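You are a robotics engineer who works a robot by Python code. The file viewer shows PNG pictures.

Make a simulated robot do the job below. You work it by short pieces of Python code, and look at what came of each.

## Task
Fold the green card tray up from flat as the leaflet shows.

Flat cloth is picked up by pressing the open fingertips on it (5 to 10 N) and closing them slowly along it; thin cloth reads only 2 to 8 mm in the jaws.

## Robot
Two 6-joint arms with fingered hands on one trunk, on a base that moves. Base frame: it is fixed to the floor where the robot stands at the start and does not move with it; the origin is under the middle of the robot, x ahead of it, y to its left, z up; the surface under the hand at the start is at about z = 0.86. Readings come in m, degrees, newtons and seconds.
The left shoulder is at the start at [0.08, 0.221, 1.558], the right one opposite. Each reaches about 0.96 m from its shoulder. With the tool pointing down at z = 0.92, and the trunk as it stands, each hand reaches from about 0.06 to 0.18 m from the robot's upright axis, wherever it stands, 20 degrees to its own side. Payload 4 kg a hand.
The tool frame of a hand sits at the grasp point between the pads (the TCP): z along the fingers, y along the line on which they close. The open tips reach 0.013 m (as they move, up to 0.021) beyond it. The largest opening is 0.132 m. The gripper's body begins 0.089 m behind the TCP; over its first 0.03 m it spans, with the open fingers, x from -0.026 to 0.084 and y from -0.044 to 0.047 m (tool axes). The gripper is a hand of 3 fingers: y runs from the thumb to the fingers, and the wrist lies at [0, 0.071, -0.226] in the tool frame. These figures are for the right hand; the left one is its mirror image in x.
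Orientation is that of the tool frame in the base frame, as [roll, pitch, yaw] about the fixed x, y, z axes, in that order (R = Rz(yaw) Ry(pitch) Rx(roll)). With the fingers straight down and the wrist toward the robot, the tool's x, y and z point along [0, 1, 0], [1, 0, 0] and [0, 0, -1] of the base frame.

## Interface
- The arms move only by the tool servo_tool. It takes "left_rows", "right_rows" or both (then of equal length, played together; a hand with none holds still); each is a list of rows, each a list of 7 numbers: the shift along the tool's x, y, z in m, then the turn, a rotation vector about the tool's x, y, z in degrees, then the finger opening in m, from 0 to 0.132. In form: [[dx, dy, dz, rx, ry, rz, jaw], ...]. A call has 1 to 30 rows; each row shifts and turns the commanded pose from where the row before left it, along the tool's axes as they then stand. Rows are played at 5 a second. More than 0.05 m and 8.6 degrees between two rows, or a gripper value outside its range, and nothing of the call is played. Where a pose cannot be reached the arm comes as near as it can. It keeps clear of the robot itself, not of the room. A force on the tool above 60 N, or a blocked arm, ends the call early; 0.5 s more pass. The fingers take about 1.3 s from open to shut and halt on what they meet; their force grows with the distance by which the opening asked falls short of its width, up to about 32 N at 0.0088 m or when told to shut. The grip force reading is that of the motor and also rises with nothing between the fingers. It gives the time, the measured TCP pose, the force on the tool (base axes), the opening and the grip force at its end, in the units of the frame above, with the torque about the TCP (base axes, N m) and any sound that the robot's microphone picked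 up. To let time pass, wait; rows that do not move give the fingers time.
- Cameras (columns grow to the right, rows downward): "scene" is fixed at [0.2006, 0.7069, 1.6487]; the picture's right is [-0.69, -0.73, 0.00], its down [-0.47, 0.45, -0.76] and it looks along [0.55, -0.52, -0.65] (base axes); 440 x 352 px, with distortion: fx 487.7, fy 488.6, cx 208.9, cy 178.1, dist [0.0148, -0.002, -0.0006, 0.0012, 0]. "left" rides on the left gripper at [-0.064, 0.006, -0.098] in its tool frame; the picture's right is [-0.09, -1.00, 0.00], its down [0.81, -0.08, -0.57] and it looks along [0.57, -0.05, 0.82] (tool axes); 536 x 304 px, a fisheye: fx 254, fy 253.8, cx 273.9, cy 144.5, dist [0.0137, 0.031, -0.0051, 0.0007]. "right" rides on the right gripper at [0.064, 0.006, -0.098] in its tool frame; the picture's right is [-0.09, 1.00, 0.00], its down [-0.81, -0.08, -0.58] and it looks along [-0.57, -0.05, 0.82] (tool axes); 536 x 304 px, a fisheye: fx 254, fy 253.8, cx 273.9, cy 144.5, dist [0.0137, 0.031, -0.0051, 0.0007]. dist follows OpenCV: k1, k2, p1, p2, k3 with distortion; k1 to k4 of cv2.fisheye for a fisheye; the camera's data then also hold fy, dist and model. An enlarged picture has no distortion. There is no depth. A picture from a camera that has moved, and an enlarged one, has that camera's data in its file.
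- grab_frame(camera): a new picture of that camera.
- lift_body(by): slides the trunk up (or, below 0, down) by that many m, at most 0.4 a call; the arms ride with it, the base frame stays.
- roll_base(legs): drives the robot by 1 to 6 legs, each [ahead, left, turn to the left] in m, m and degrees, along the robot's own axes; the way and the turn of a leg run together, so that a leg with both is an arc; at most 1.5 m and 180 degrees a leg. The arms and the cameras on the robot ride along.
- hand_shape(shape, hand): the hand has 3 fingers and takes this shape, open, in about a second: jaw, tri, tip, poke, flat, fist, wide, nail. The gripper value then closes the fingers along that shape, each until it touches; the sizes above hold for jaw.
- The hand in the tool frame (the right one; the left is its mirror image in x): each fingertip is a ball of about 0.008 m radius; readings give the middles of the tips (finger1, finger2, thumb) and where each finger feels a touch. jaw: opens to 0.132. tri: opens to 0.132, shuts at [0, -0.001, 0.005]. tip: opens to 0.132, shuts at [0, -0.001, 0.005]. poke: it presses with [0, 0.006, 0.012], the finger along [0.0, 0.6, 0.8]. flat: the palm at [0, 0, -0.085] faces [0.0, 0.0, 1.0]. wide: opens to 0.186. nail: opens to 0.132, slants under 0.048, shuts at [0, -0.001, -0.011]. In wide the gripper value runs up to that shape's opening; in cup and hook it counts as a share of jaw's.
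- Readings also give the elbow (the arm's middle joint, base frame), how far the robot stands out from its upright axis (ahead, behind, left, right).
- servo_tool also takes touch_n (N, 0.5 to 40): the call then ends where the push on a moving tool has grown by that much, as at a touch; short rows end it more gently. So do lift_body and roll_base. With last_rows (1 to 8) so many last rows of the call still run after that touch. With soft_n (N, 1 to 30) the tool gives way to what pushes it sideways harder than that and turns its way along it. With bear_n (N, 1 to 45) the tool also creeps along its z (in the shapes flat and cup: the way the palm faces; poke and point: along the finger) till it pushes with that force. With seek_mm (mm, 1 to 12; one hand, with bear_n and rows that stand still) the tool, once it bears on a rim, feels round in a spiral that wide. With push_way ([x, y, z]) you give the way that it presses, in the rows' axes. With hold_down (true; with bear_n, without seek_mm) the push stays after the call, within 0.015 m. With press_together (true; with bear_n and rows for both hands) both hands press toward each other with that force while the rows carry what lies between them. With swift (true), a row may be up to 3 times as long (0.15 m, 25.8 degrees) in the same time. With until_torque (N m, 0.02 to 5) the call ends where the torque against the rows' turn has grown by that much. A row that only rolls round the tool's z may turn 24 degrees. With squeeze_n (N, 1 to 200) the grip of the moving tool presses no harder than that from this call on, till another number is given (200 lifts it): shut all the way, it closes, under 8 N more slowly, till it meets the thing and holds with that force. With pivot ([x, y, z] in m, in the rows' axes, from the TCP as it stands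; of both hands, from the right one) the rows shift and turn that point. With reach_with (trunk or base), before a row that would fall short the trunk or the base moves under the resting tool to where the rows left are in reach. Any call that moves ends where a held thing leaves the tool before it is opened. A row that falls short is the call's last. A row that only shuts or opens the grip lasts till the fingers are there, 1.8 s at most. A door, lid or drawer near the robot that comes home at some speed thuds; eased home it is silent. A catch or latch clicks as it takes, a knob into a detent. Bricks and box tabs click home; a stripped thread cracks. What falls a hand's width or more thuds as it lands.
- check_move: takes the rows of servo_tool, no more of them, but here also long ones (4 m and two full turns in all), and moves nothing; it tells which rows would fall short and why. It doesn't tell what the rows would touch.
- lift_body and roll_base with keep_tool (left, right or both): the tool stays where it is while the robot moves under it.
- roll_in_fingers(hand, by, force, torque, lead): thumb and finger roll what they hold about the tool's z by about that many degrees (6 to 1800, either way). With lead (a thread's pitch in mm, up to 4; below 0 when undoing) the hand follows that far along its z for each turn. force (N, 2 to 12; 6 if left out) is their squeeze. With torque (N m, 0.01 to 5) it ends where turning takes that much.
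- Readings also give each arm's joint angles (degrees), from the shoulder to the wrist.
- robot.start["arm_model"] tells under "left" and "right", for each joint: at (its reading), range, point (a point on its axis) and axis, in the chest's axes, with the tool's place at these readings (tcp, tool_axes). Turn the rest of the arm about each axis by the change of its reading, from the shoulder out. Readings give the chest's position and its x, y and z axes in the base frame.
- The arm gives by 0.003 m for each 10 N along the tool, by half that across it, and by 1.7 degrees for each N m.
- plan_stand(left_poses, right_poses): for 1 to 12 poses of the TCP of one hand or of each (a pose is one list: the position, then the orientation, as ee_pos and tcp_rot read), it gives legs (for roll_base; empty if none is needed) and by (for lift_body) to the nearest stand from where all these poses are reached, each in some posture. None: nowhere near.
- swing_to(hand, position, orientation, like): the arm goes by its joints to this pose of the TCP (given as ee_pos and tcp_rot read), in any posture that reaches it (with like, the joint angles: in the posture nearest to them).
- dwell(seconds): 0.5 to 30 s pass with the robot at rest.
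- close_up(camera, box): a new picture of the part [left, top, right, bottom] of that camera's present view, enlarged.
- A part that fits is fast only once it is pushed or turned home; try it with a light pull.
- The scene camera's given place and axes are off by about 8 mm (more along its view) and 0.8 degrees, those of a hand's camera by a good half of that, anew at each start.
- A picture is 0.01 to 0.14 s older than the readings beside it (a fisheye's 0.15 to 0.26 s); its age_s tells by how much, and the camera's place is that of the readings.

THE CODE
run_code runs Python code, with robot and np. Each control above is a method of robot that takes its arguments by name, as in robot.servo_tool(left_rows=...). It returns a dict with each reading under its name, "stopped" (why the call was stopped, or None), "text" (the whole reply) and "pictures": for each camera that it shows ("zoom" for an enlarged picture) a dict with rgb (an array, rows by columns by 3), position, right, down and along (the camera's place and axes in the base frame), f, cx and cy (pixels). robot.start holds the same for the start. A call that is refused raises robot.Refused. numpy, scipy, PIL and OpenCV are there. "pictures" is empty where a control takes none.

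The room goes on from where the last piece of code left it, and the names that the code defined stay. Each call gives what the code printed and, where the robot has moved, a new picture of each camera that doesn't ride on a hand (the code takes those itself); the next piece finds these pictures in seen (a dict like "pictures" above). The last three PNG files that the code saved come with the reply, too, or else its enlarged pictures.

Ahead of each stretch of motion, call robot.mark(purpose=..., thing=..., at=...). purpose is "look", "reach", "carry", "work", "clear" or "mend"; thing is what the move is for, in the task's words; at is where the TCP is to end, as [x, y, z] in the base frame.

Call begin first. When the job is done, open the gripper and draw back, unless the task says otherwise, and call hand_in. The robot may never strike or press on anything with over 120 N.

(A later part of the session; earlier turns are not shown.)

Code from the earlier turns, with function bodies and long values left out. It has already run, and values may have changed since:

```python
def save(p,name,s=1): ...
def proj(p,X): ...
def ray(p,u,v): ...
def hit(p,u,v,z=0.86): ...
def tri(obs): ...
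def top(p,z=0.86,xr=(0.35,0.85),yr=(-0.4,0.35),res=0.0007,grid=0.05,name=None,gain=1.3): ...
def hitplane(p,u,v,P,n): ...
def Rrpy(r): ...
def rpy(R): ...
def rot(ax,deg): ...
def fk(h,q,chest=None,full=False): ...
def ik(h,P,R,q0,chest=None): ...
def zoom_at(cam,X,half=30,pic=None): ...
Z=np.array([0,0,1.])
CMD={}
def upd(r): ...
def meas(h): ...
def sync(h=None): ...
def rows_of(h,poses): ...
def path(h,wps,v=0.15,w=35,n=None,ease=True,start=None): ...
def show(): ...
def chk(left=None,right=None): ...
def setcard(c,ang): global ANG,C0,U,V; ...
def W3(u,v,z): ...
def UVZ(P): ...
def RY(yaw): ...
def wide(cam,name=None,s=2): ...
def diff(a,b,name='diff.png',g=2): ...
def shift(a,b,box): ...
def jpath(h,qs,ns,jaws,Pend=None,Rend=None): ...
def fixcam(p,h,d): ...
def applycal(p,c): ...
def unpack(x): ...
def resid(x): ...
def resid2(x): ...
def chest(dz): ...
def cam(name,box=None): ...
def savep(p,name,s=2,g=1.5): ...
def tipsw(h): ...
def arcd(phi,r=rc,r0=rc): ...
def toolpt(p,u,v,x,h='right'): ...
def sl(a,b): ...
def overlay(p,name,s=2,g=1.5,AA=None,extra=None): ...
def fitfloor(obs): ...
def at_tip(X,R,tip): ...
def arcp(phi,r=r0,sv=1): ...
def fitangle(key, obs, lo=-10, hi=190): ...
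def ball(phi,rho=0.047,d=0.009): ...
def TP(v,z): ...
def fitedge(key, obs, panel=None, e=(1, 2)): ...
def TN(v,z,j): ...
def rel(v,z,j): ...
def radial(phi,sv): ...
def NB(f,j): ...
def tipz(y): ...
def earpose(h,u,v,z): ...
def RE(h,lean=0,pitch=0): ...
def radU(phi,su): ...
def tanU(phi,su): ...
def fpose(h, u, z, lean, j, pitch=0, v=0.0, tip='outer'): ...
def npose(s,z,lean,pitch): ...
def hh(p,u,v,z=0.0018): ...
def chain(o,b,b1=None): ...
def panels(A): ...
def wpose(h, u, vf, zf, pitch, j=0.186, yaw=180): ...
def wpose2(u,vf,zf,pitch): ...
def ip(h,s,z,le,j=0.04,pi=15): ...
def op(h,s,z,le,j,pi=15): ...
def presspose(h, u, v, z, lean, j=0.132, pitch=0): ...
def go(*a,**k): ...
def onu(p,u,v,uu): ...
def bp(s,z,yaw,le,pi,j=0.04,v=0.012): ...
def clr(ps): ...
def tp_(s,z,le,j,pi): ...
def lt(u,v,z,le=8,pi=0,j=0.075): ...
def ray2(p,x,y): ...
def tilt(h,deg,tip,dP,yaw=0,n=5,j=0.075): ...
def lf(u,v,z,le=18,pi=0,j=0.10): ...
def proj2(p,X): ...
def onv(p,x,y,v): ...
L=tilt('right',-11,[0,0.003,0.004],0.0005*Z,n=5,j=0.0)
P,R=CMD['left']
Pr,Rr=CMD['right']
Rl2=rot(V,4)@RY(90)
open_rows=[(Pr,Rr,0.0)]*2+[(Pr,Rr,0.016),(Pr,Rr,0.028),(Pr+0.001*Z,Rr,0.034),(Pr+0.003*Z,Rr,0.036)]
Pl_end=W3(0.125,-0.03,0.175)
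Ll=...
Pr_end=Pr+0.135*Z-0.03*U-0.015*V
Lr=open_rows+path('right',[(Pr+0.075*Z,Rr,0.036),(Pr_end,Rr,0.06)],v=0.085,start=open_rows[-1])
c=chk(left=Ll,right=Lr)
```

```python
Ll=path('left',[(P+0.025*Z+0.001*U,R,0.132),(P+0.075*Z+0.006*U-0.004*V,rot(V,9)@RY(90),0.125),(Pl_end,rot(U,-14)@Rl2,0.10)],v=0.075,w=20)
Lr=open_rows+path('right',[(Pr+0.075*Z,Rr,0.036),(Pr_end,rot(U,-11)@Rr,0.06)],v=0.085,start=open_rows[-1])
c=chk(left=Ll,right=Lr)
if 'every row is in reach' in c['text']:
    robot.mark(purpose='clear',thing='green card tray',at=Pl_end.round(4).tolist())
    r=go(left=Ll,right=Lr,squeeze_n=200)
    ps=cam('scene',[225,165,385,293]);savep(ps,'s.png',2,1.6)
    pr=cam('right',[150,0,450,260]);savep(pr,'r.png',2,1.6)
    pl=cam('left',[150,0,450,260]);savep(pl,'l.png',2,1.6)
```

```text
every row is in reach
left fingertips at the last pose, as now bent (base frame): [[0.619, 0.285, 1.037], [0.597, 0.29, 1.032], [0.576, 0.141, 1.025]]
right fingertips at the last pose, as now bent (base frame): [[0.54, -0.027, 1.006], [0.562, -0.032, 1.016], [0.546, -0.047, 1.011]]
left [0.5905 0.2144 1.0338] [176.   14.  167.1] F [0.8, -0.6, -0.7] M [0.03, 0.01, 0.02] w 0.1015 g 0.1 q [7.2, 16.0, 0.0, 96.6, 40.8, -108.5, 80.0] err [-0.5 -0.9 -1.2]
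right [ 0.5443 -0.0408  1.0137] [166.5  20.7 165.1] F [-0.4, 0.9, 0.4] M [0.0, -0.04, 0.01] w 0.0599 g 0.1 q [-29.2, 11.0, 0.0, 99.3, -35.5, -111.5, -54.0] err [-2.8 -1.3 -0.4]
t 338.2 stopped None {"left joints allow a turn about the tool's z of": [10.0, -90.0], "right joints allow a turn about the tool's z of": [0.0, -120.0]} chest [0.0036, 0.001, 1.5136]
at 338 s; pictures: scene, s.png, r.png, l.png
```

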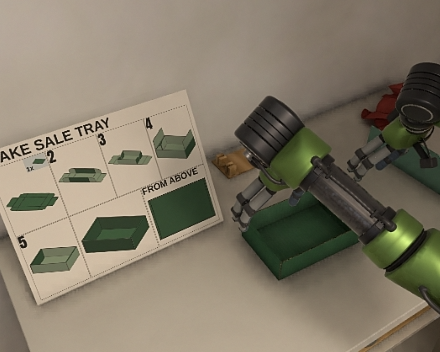

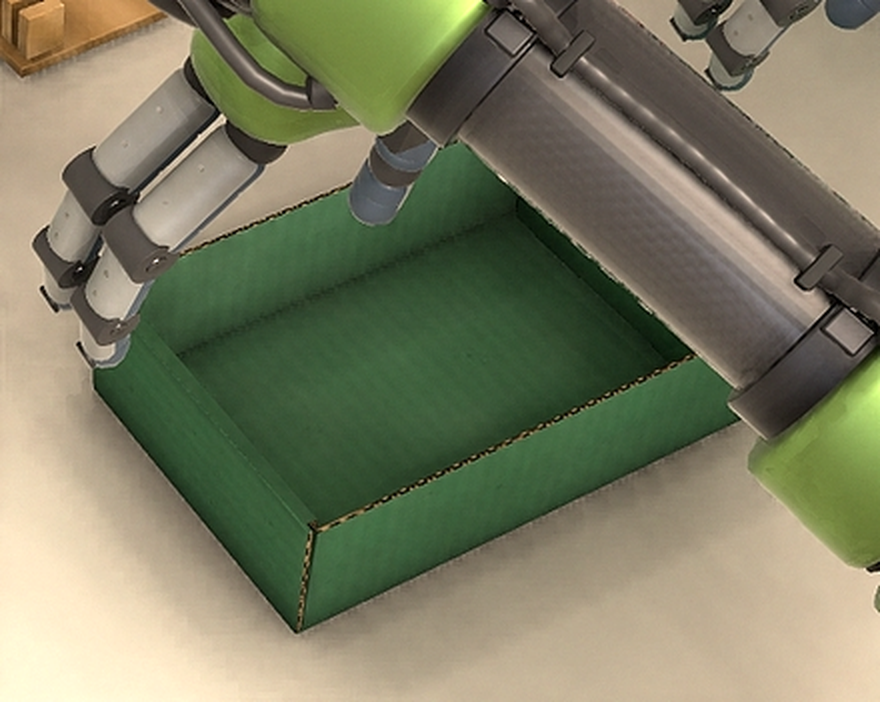

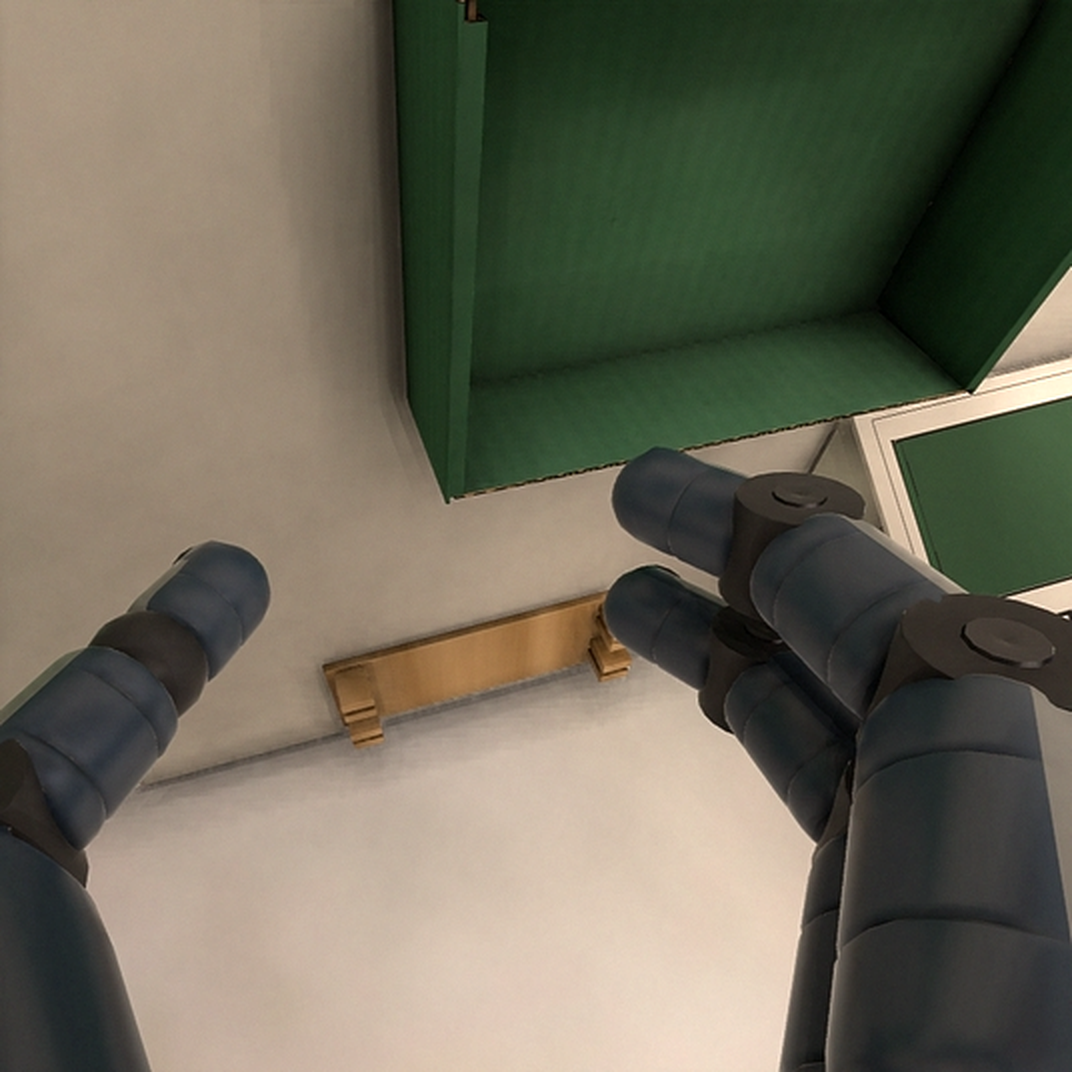

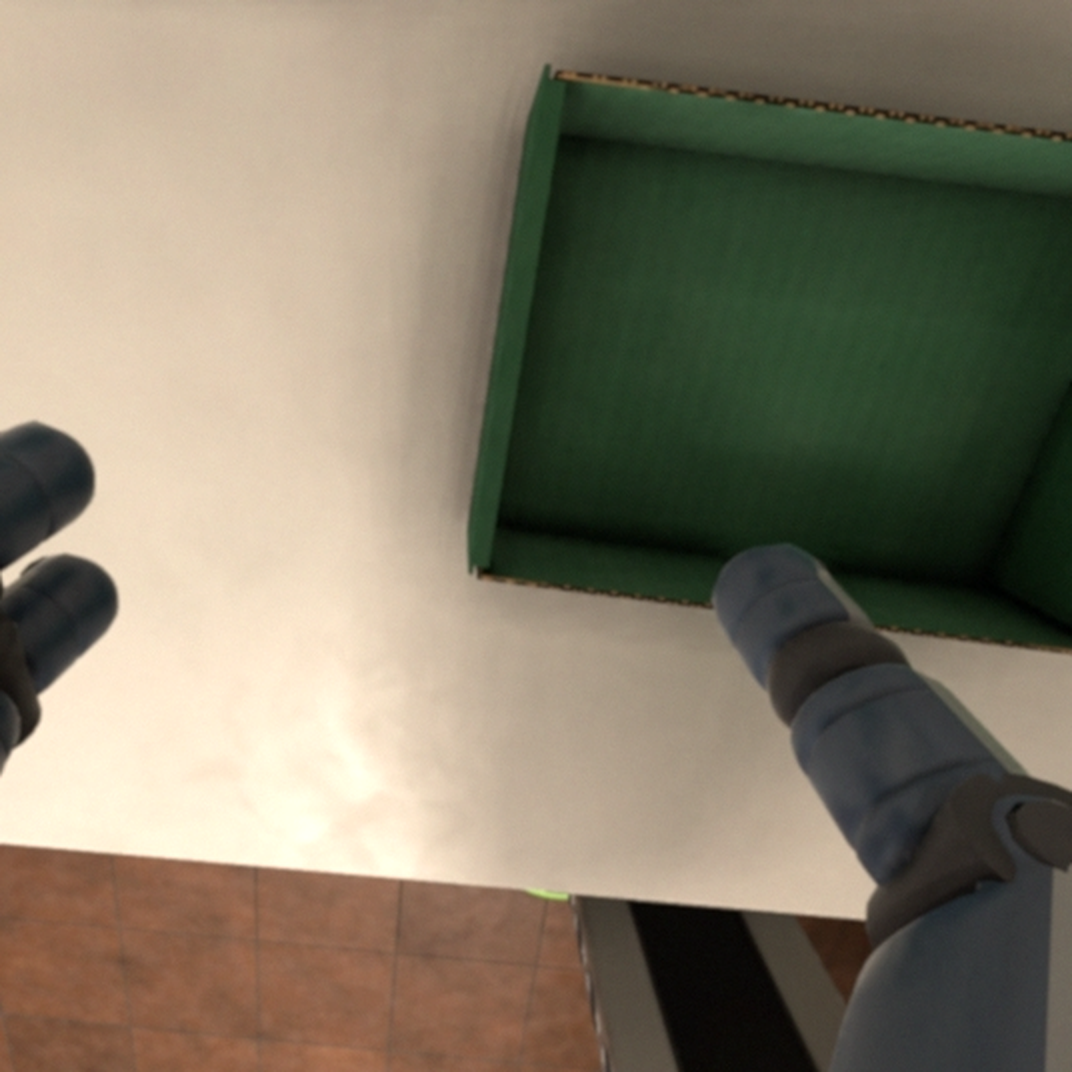

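```python
r=robot.dwell(seconds=5);upd(r);print({k:v for k,v in r.items() if k in('heard','stopped','time_s','left_contact_force','right_contact_force')})
pl=cam('left',[250,0,536,200]);savep(pl,'l.png',2,1.7)
pr=cam('right');savep(pr,'r.png',2,1.4)
ps=cam('scene',[0,0,440,352]);savep(ps,'s.png',2,1.3)
```

```text
{'stopped': None, 'time_s': 343.2, 'left_contact_force': [0.0, 0.2, 0.7], 'right_contact_force': [0.5, -0.2, -0.2]}
at 343 s; pictures: scene, l.png, r.png, s.png
```

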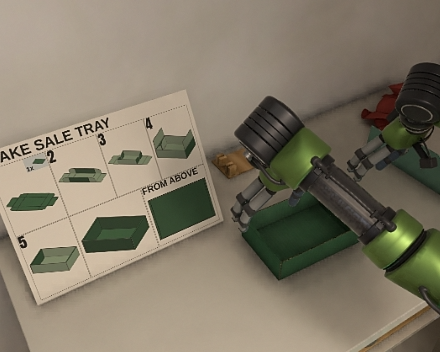

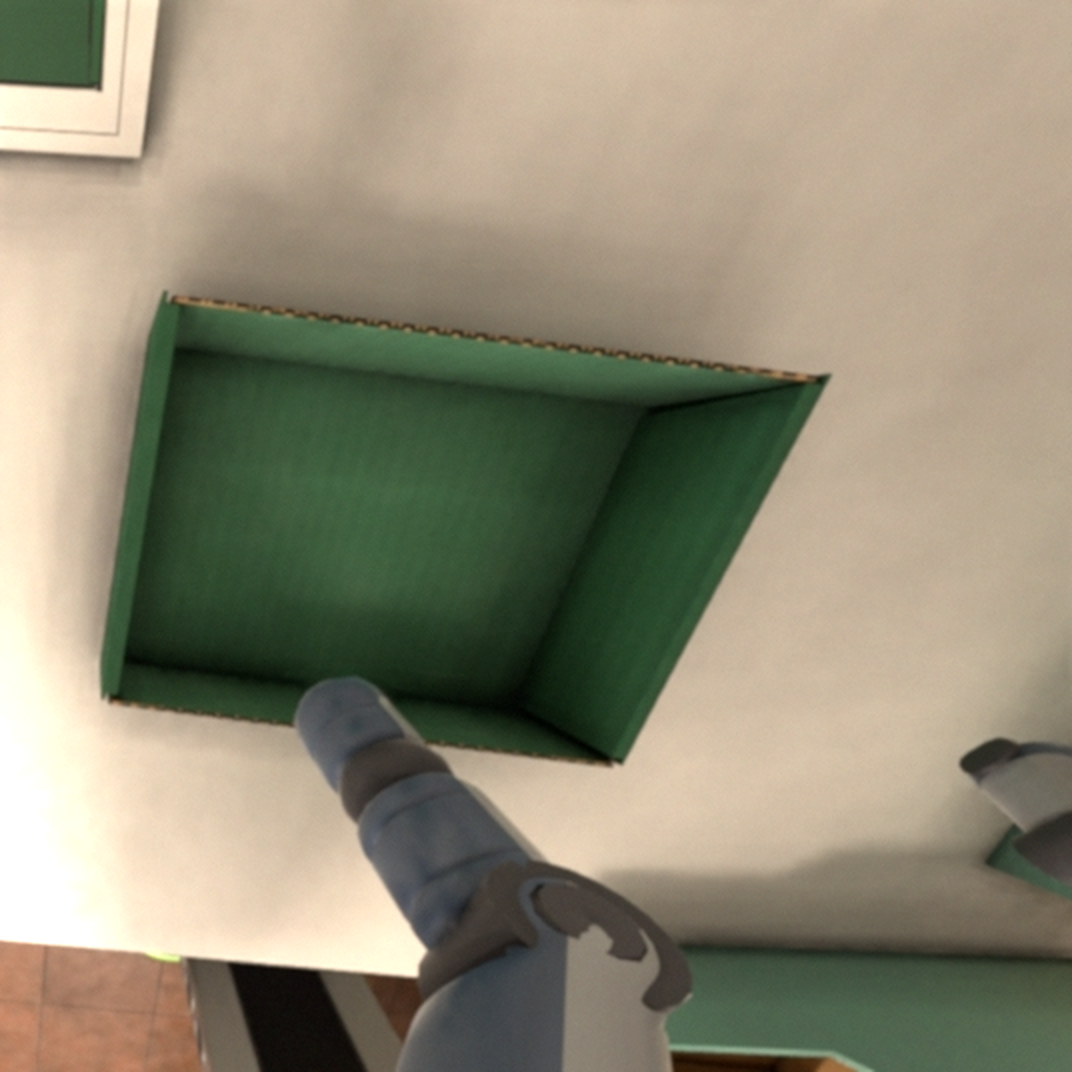

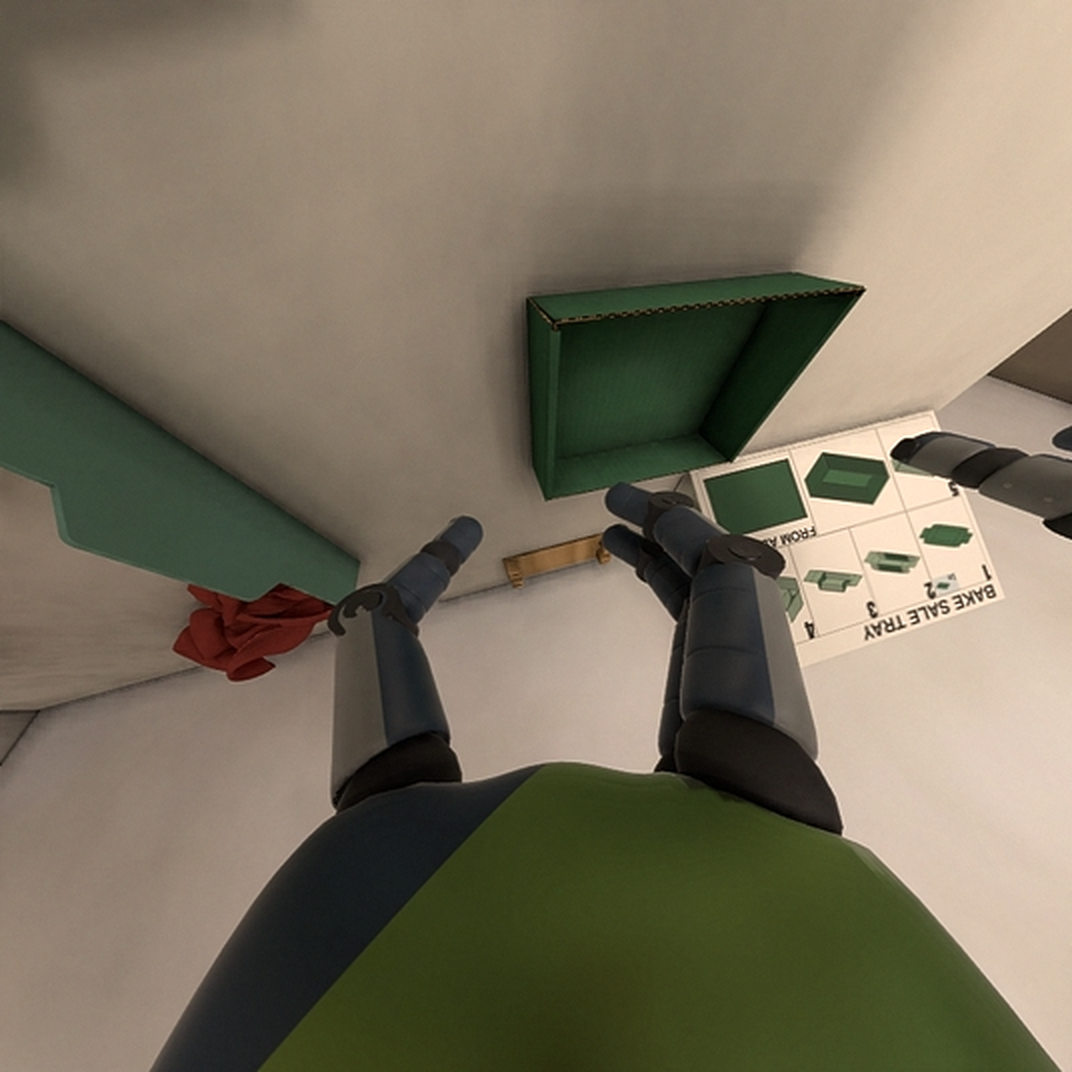

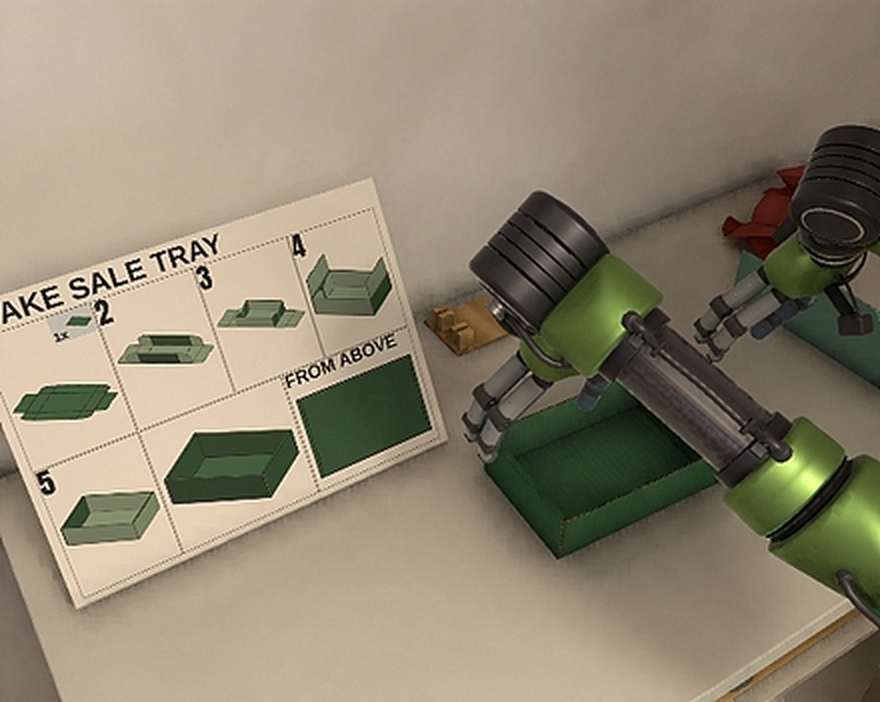

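Request:
hand_in()

```text
Handed in.
```

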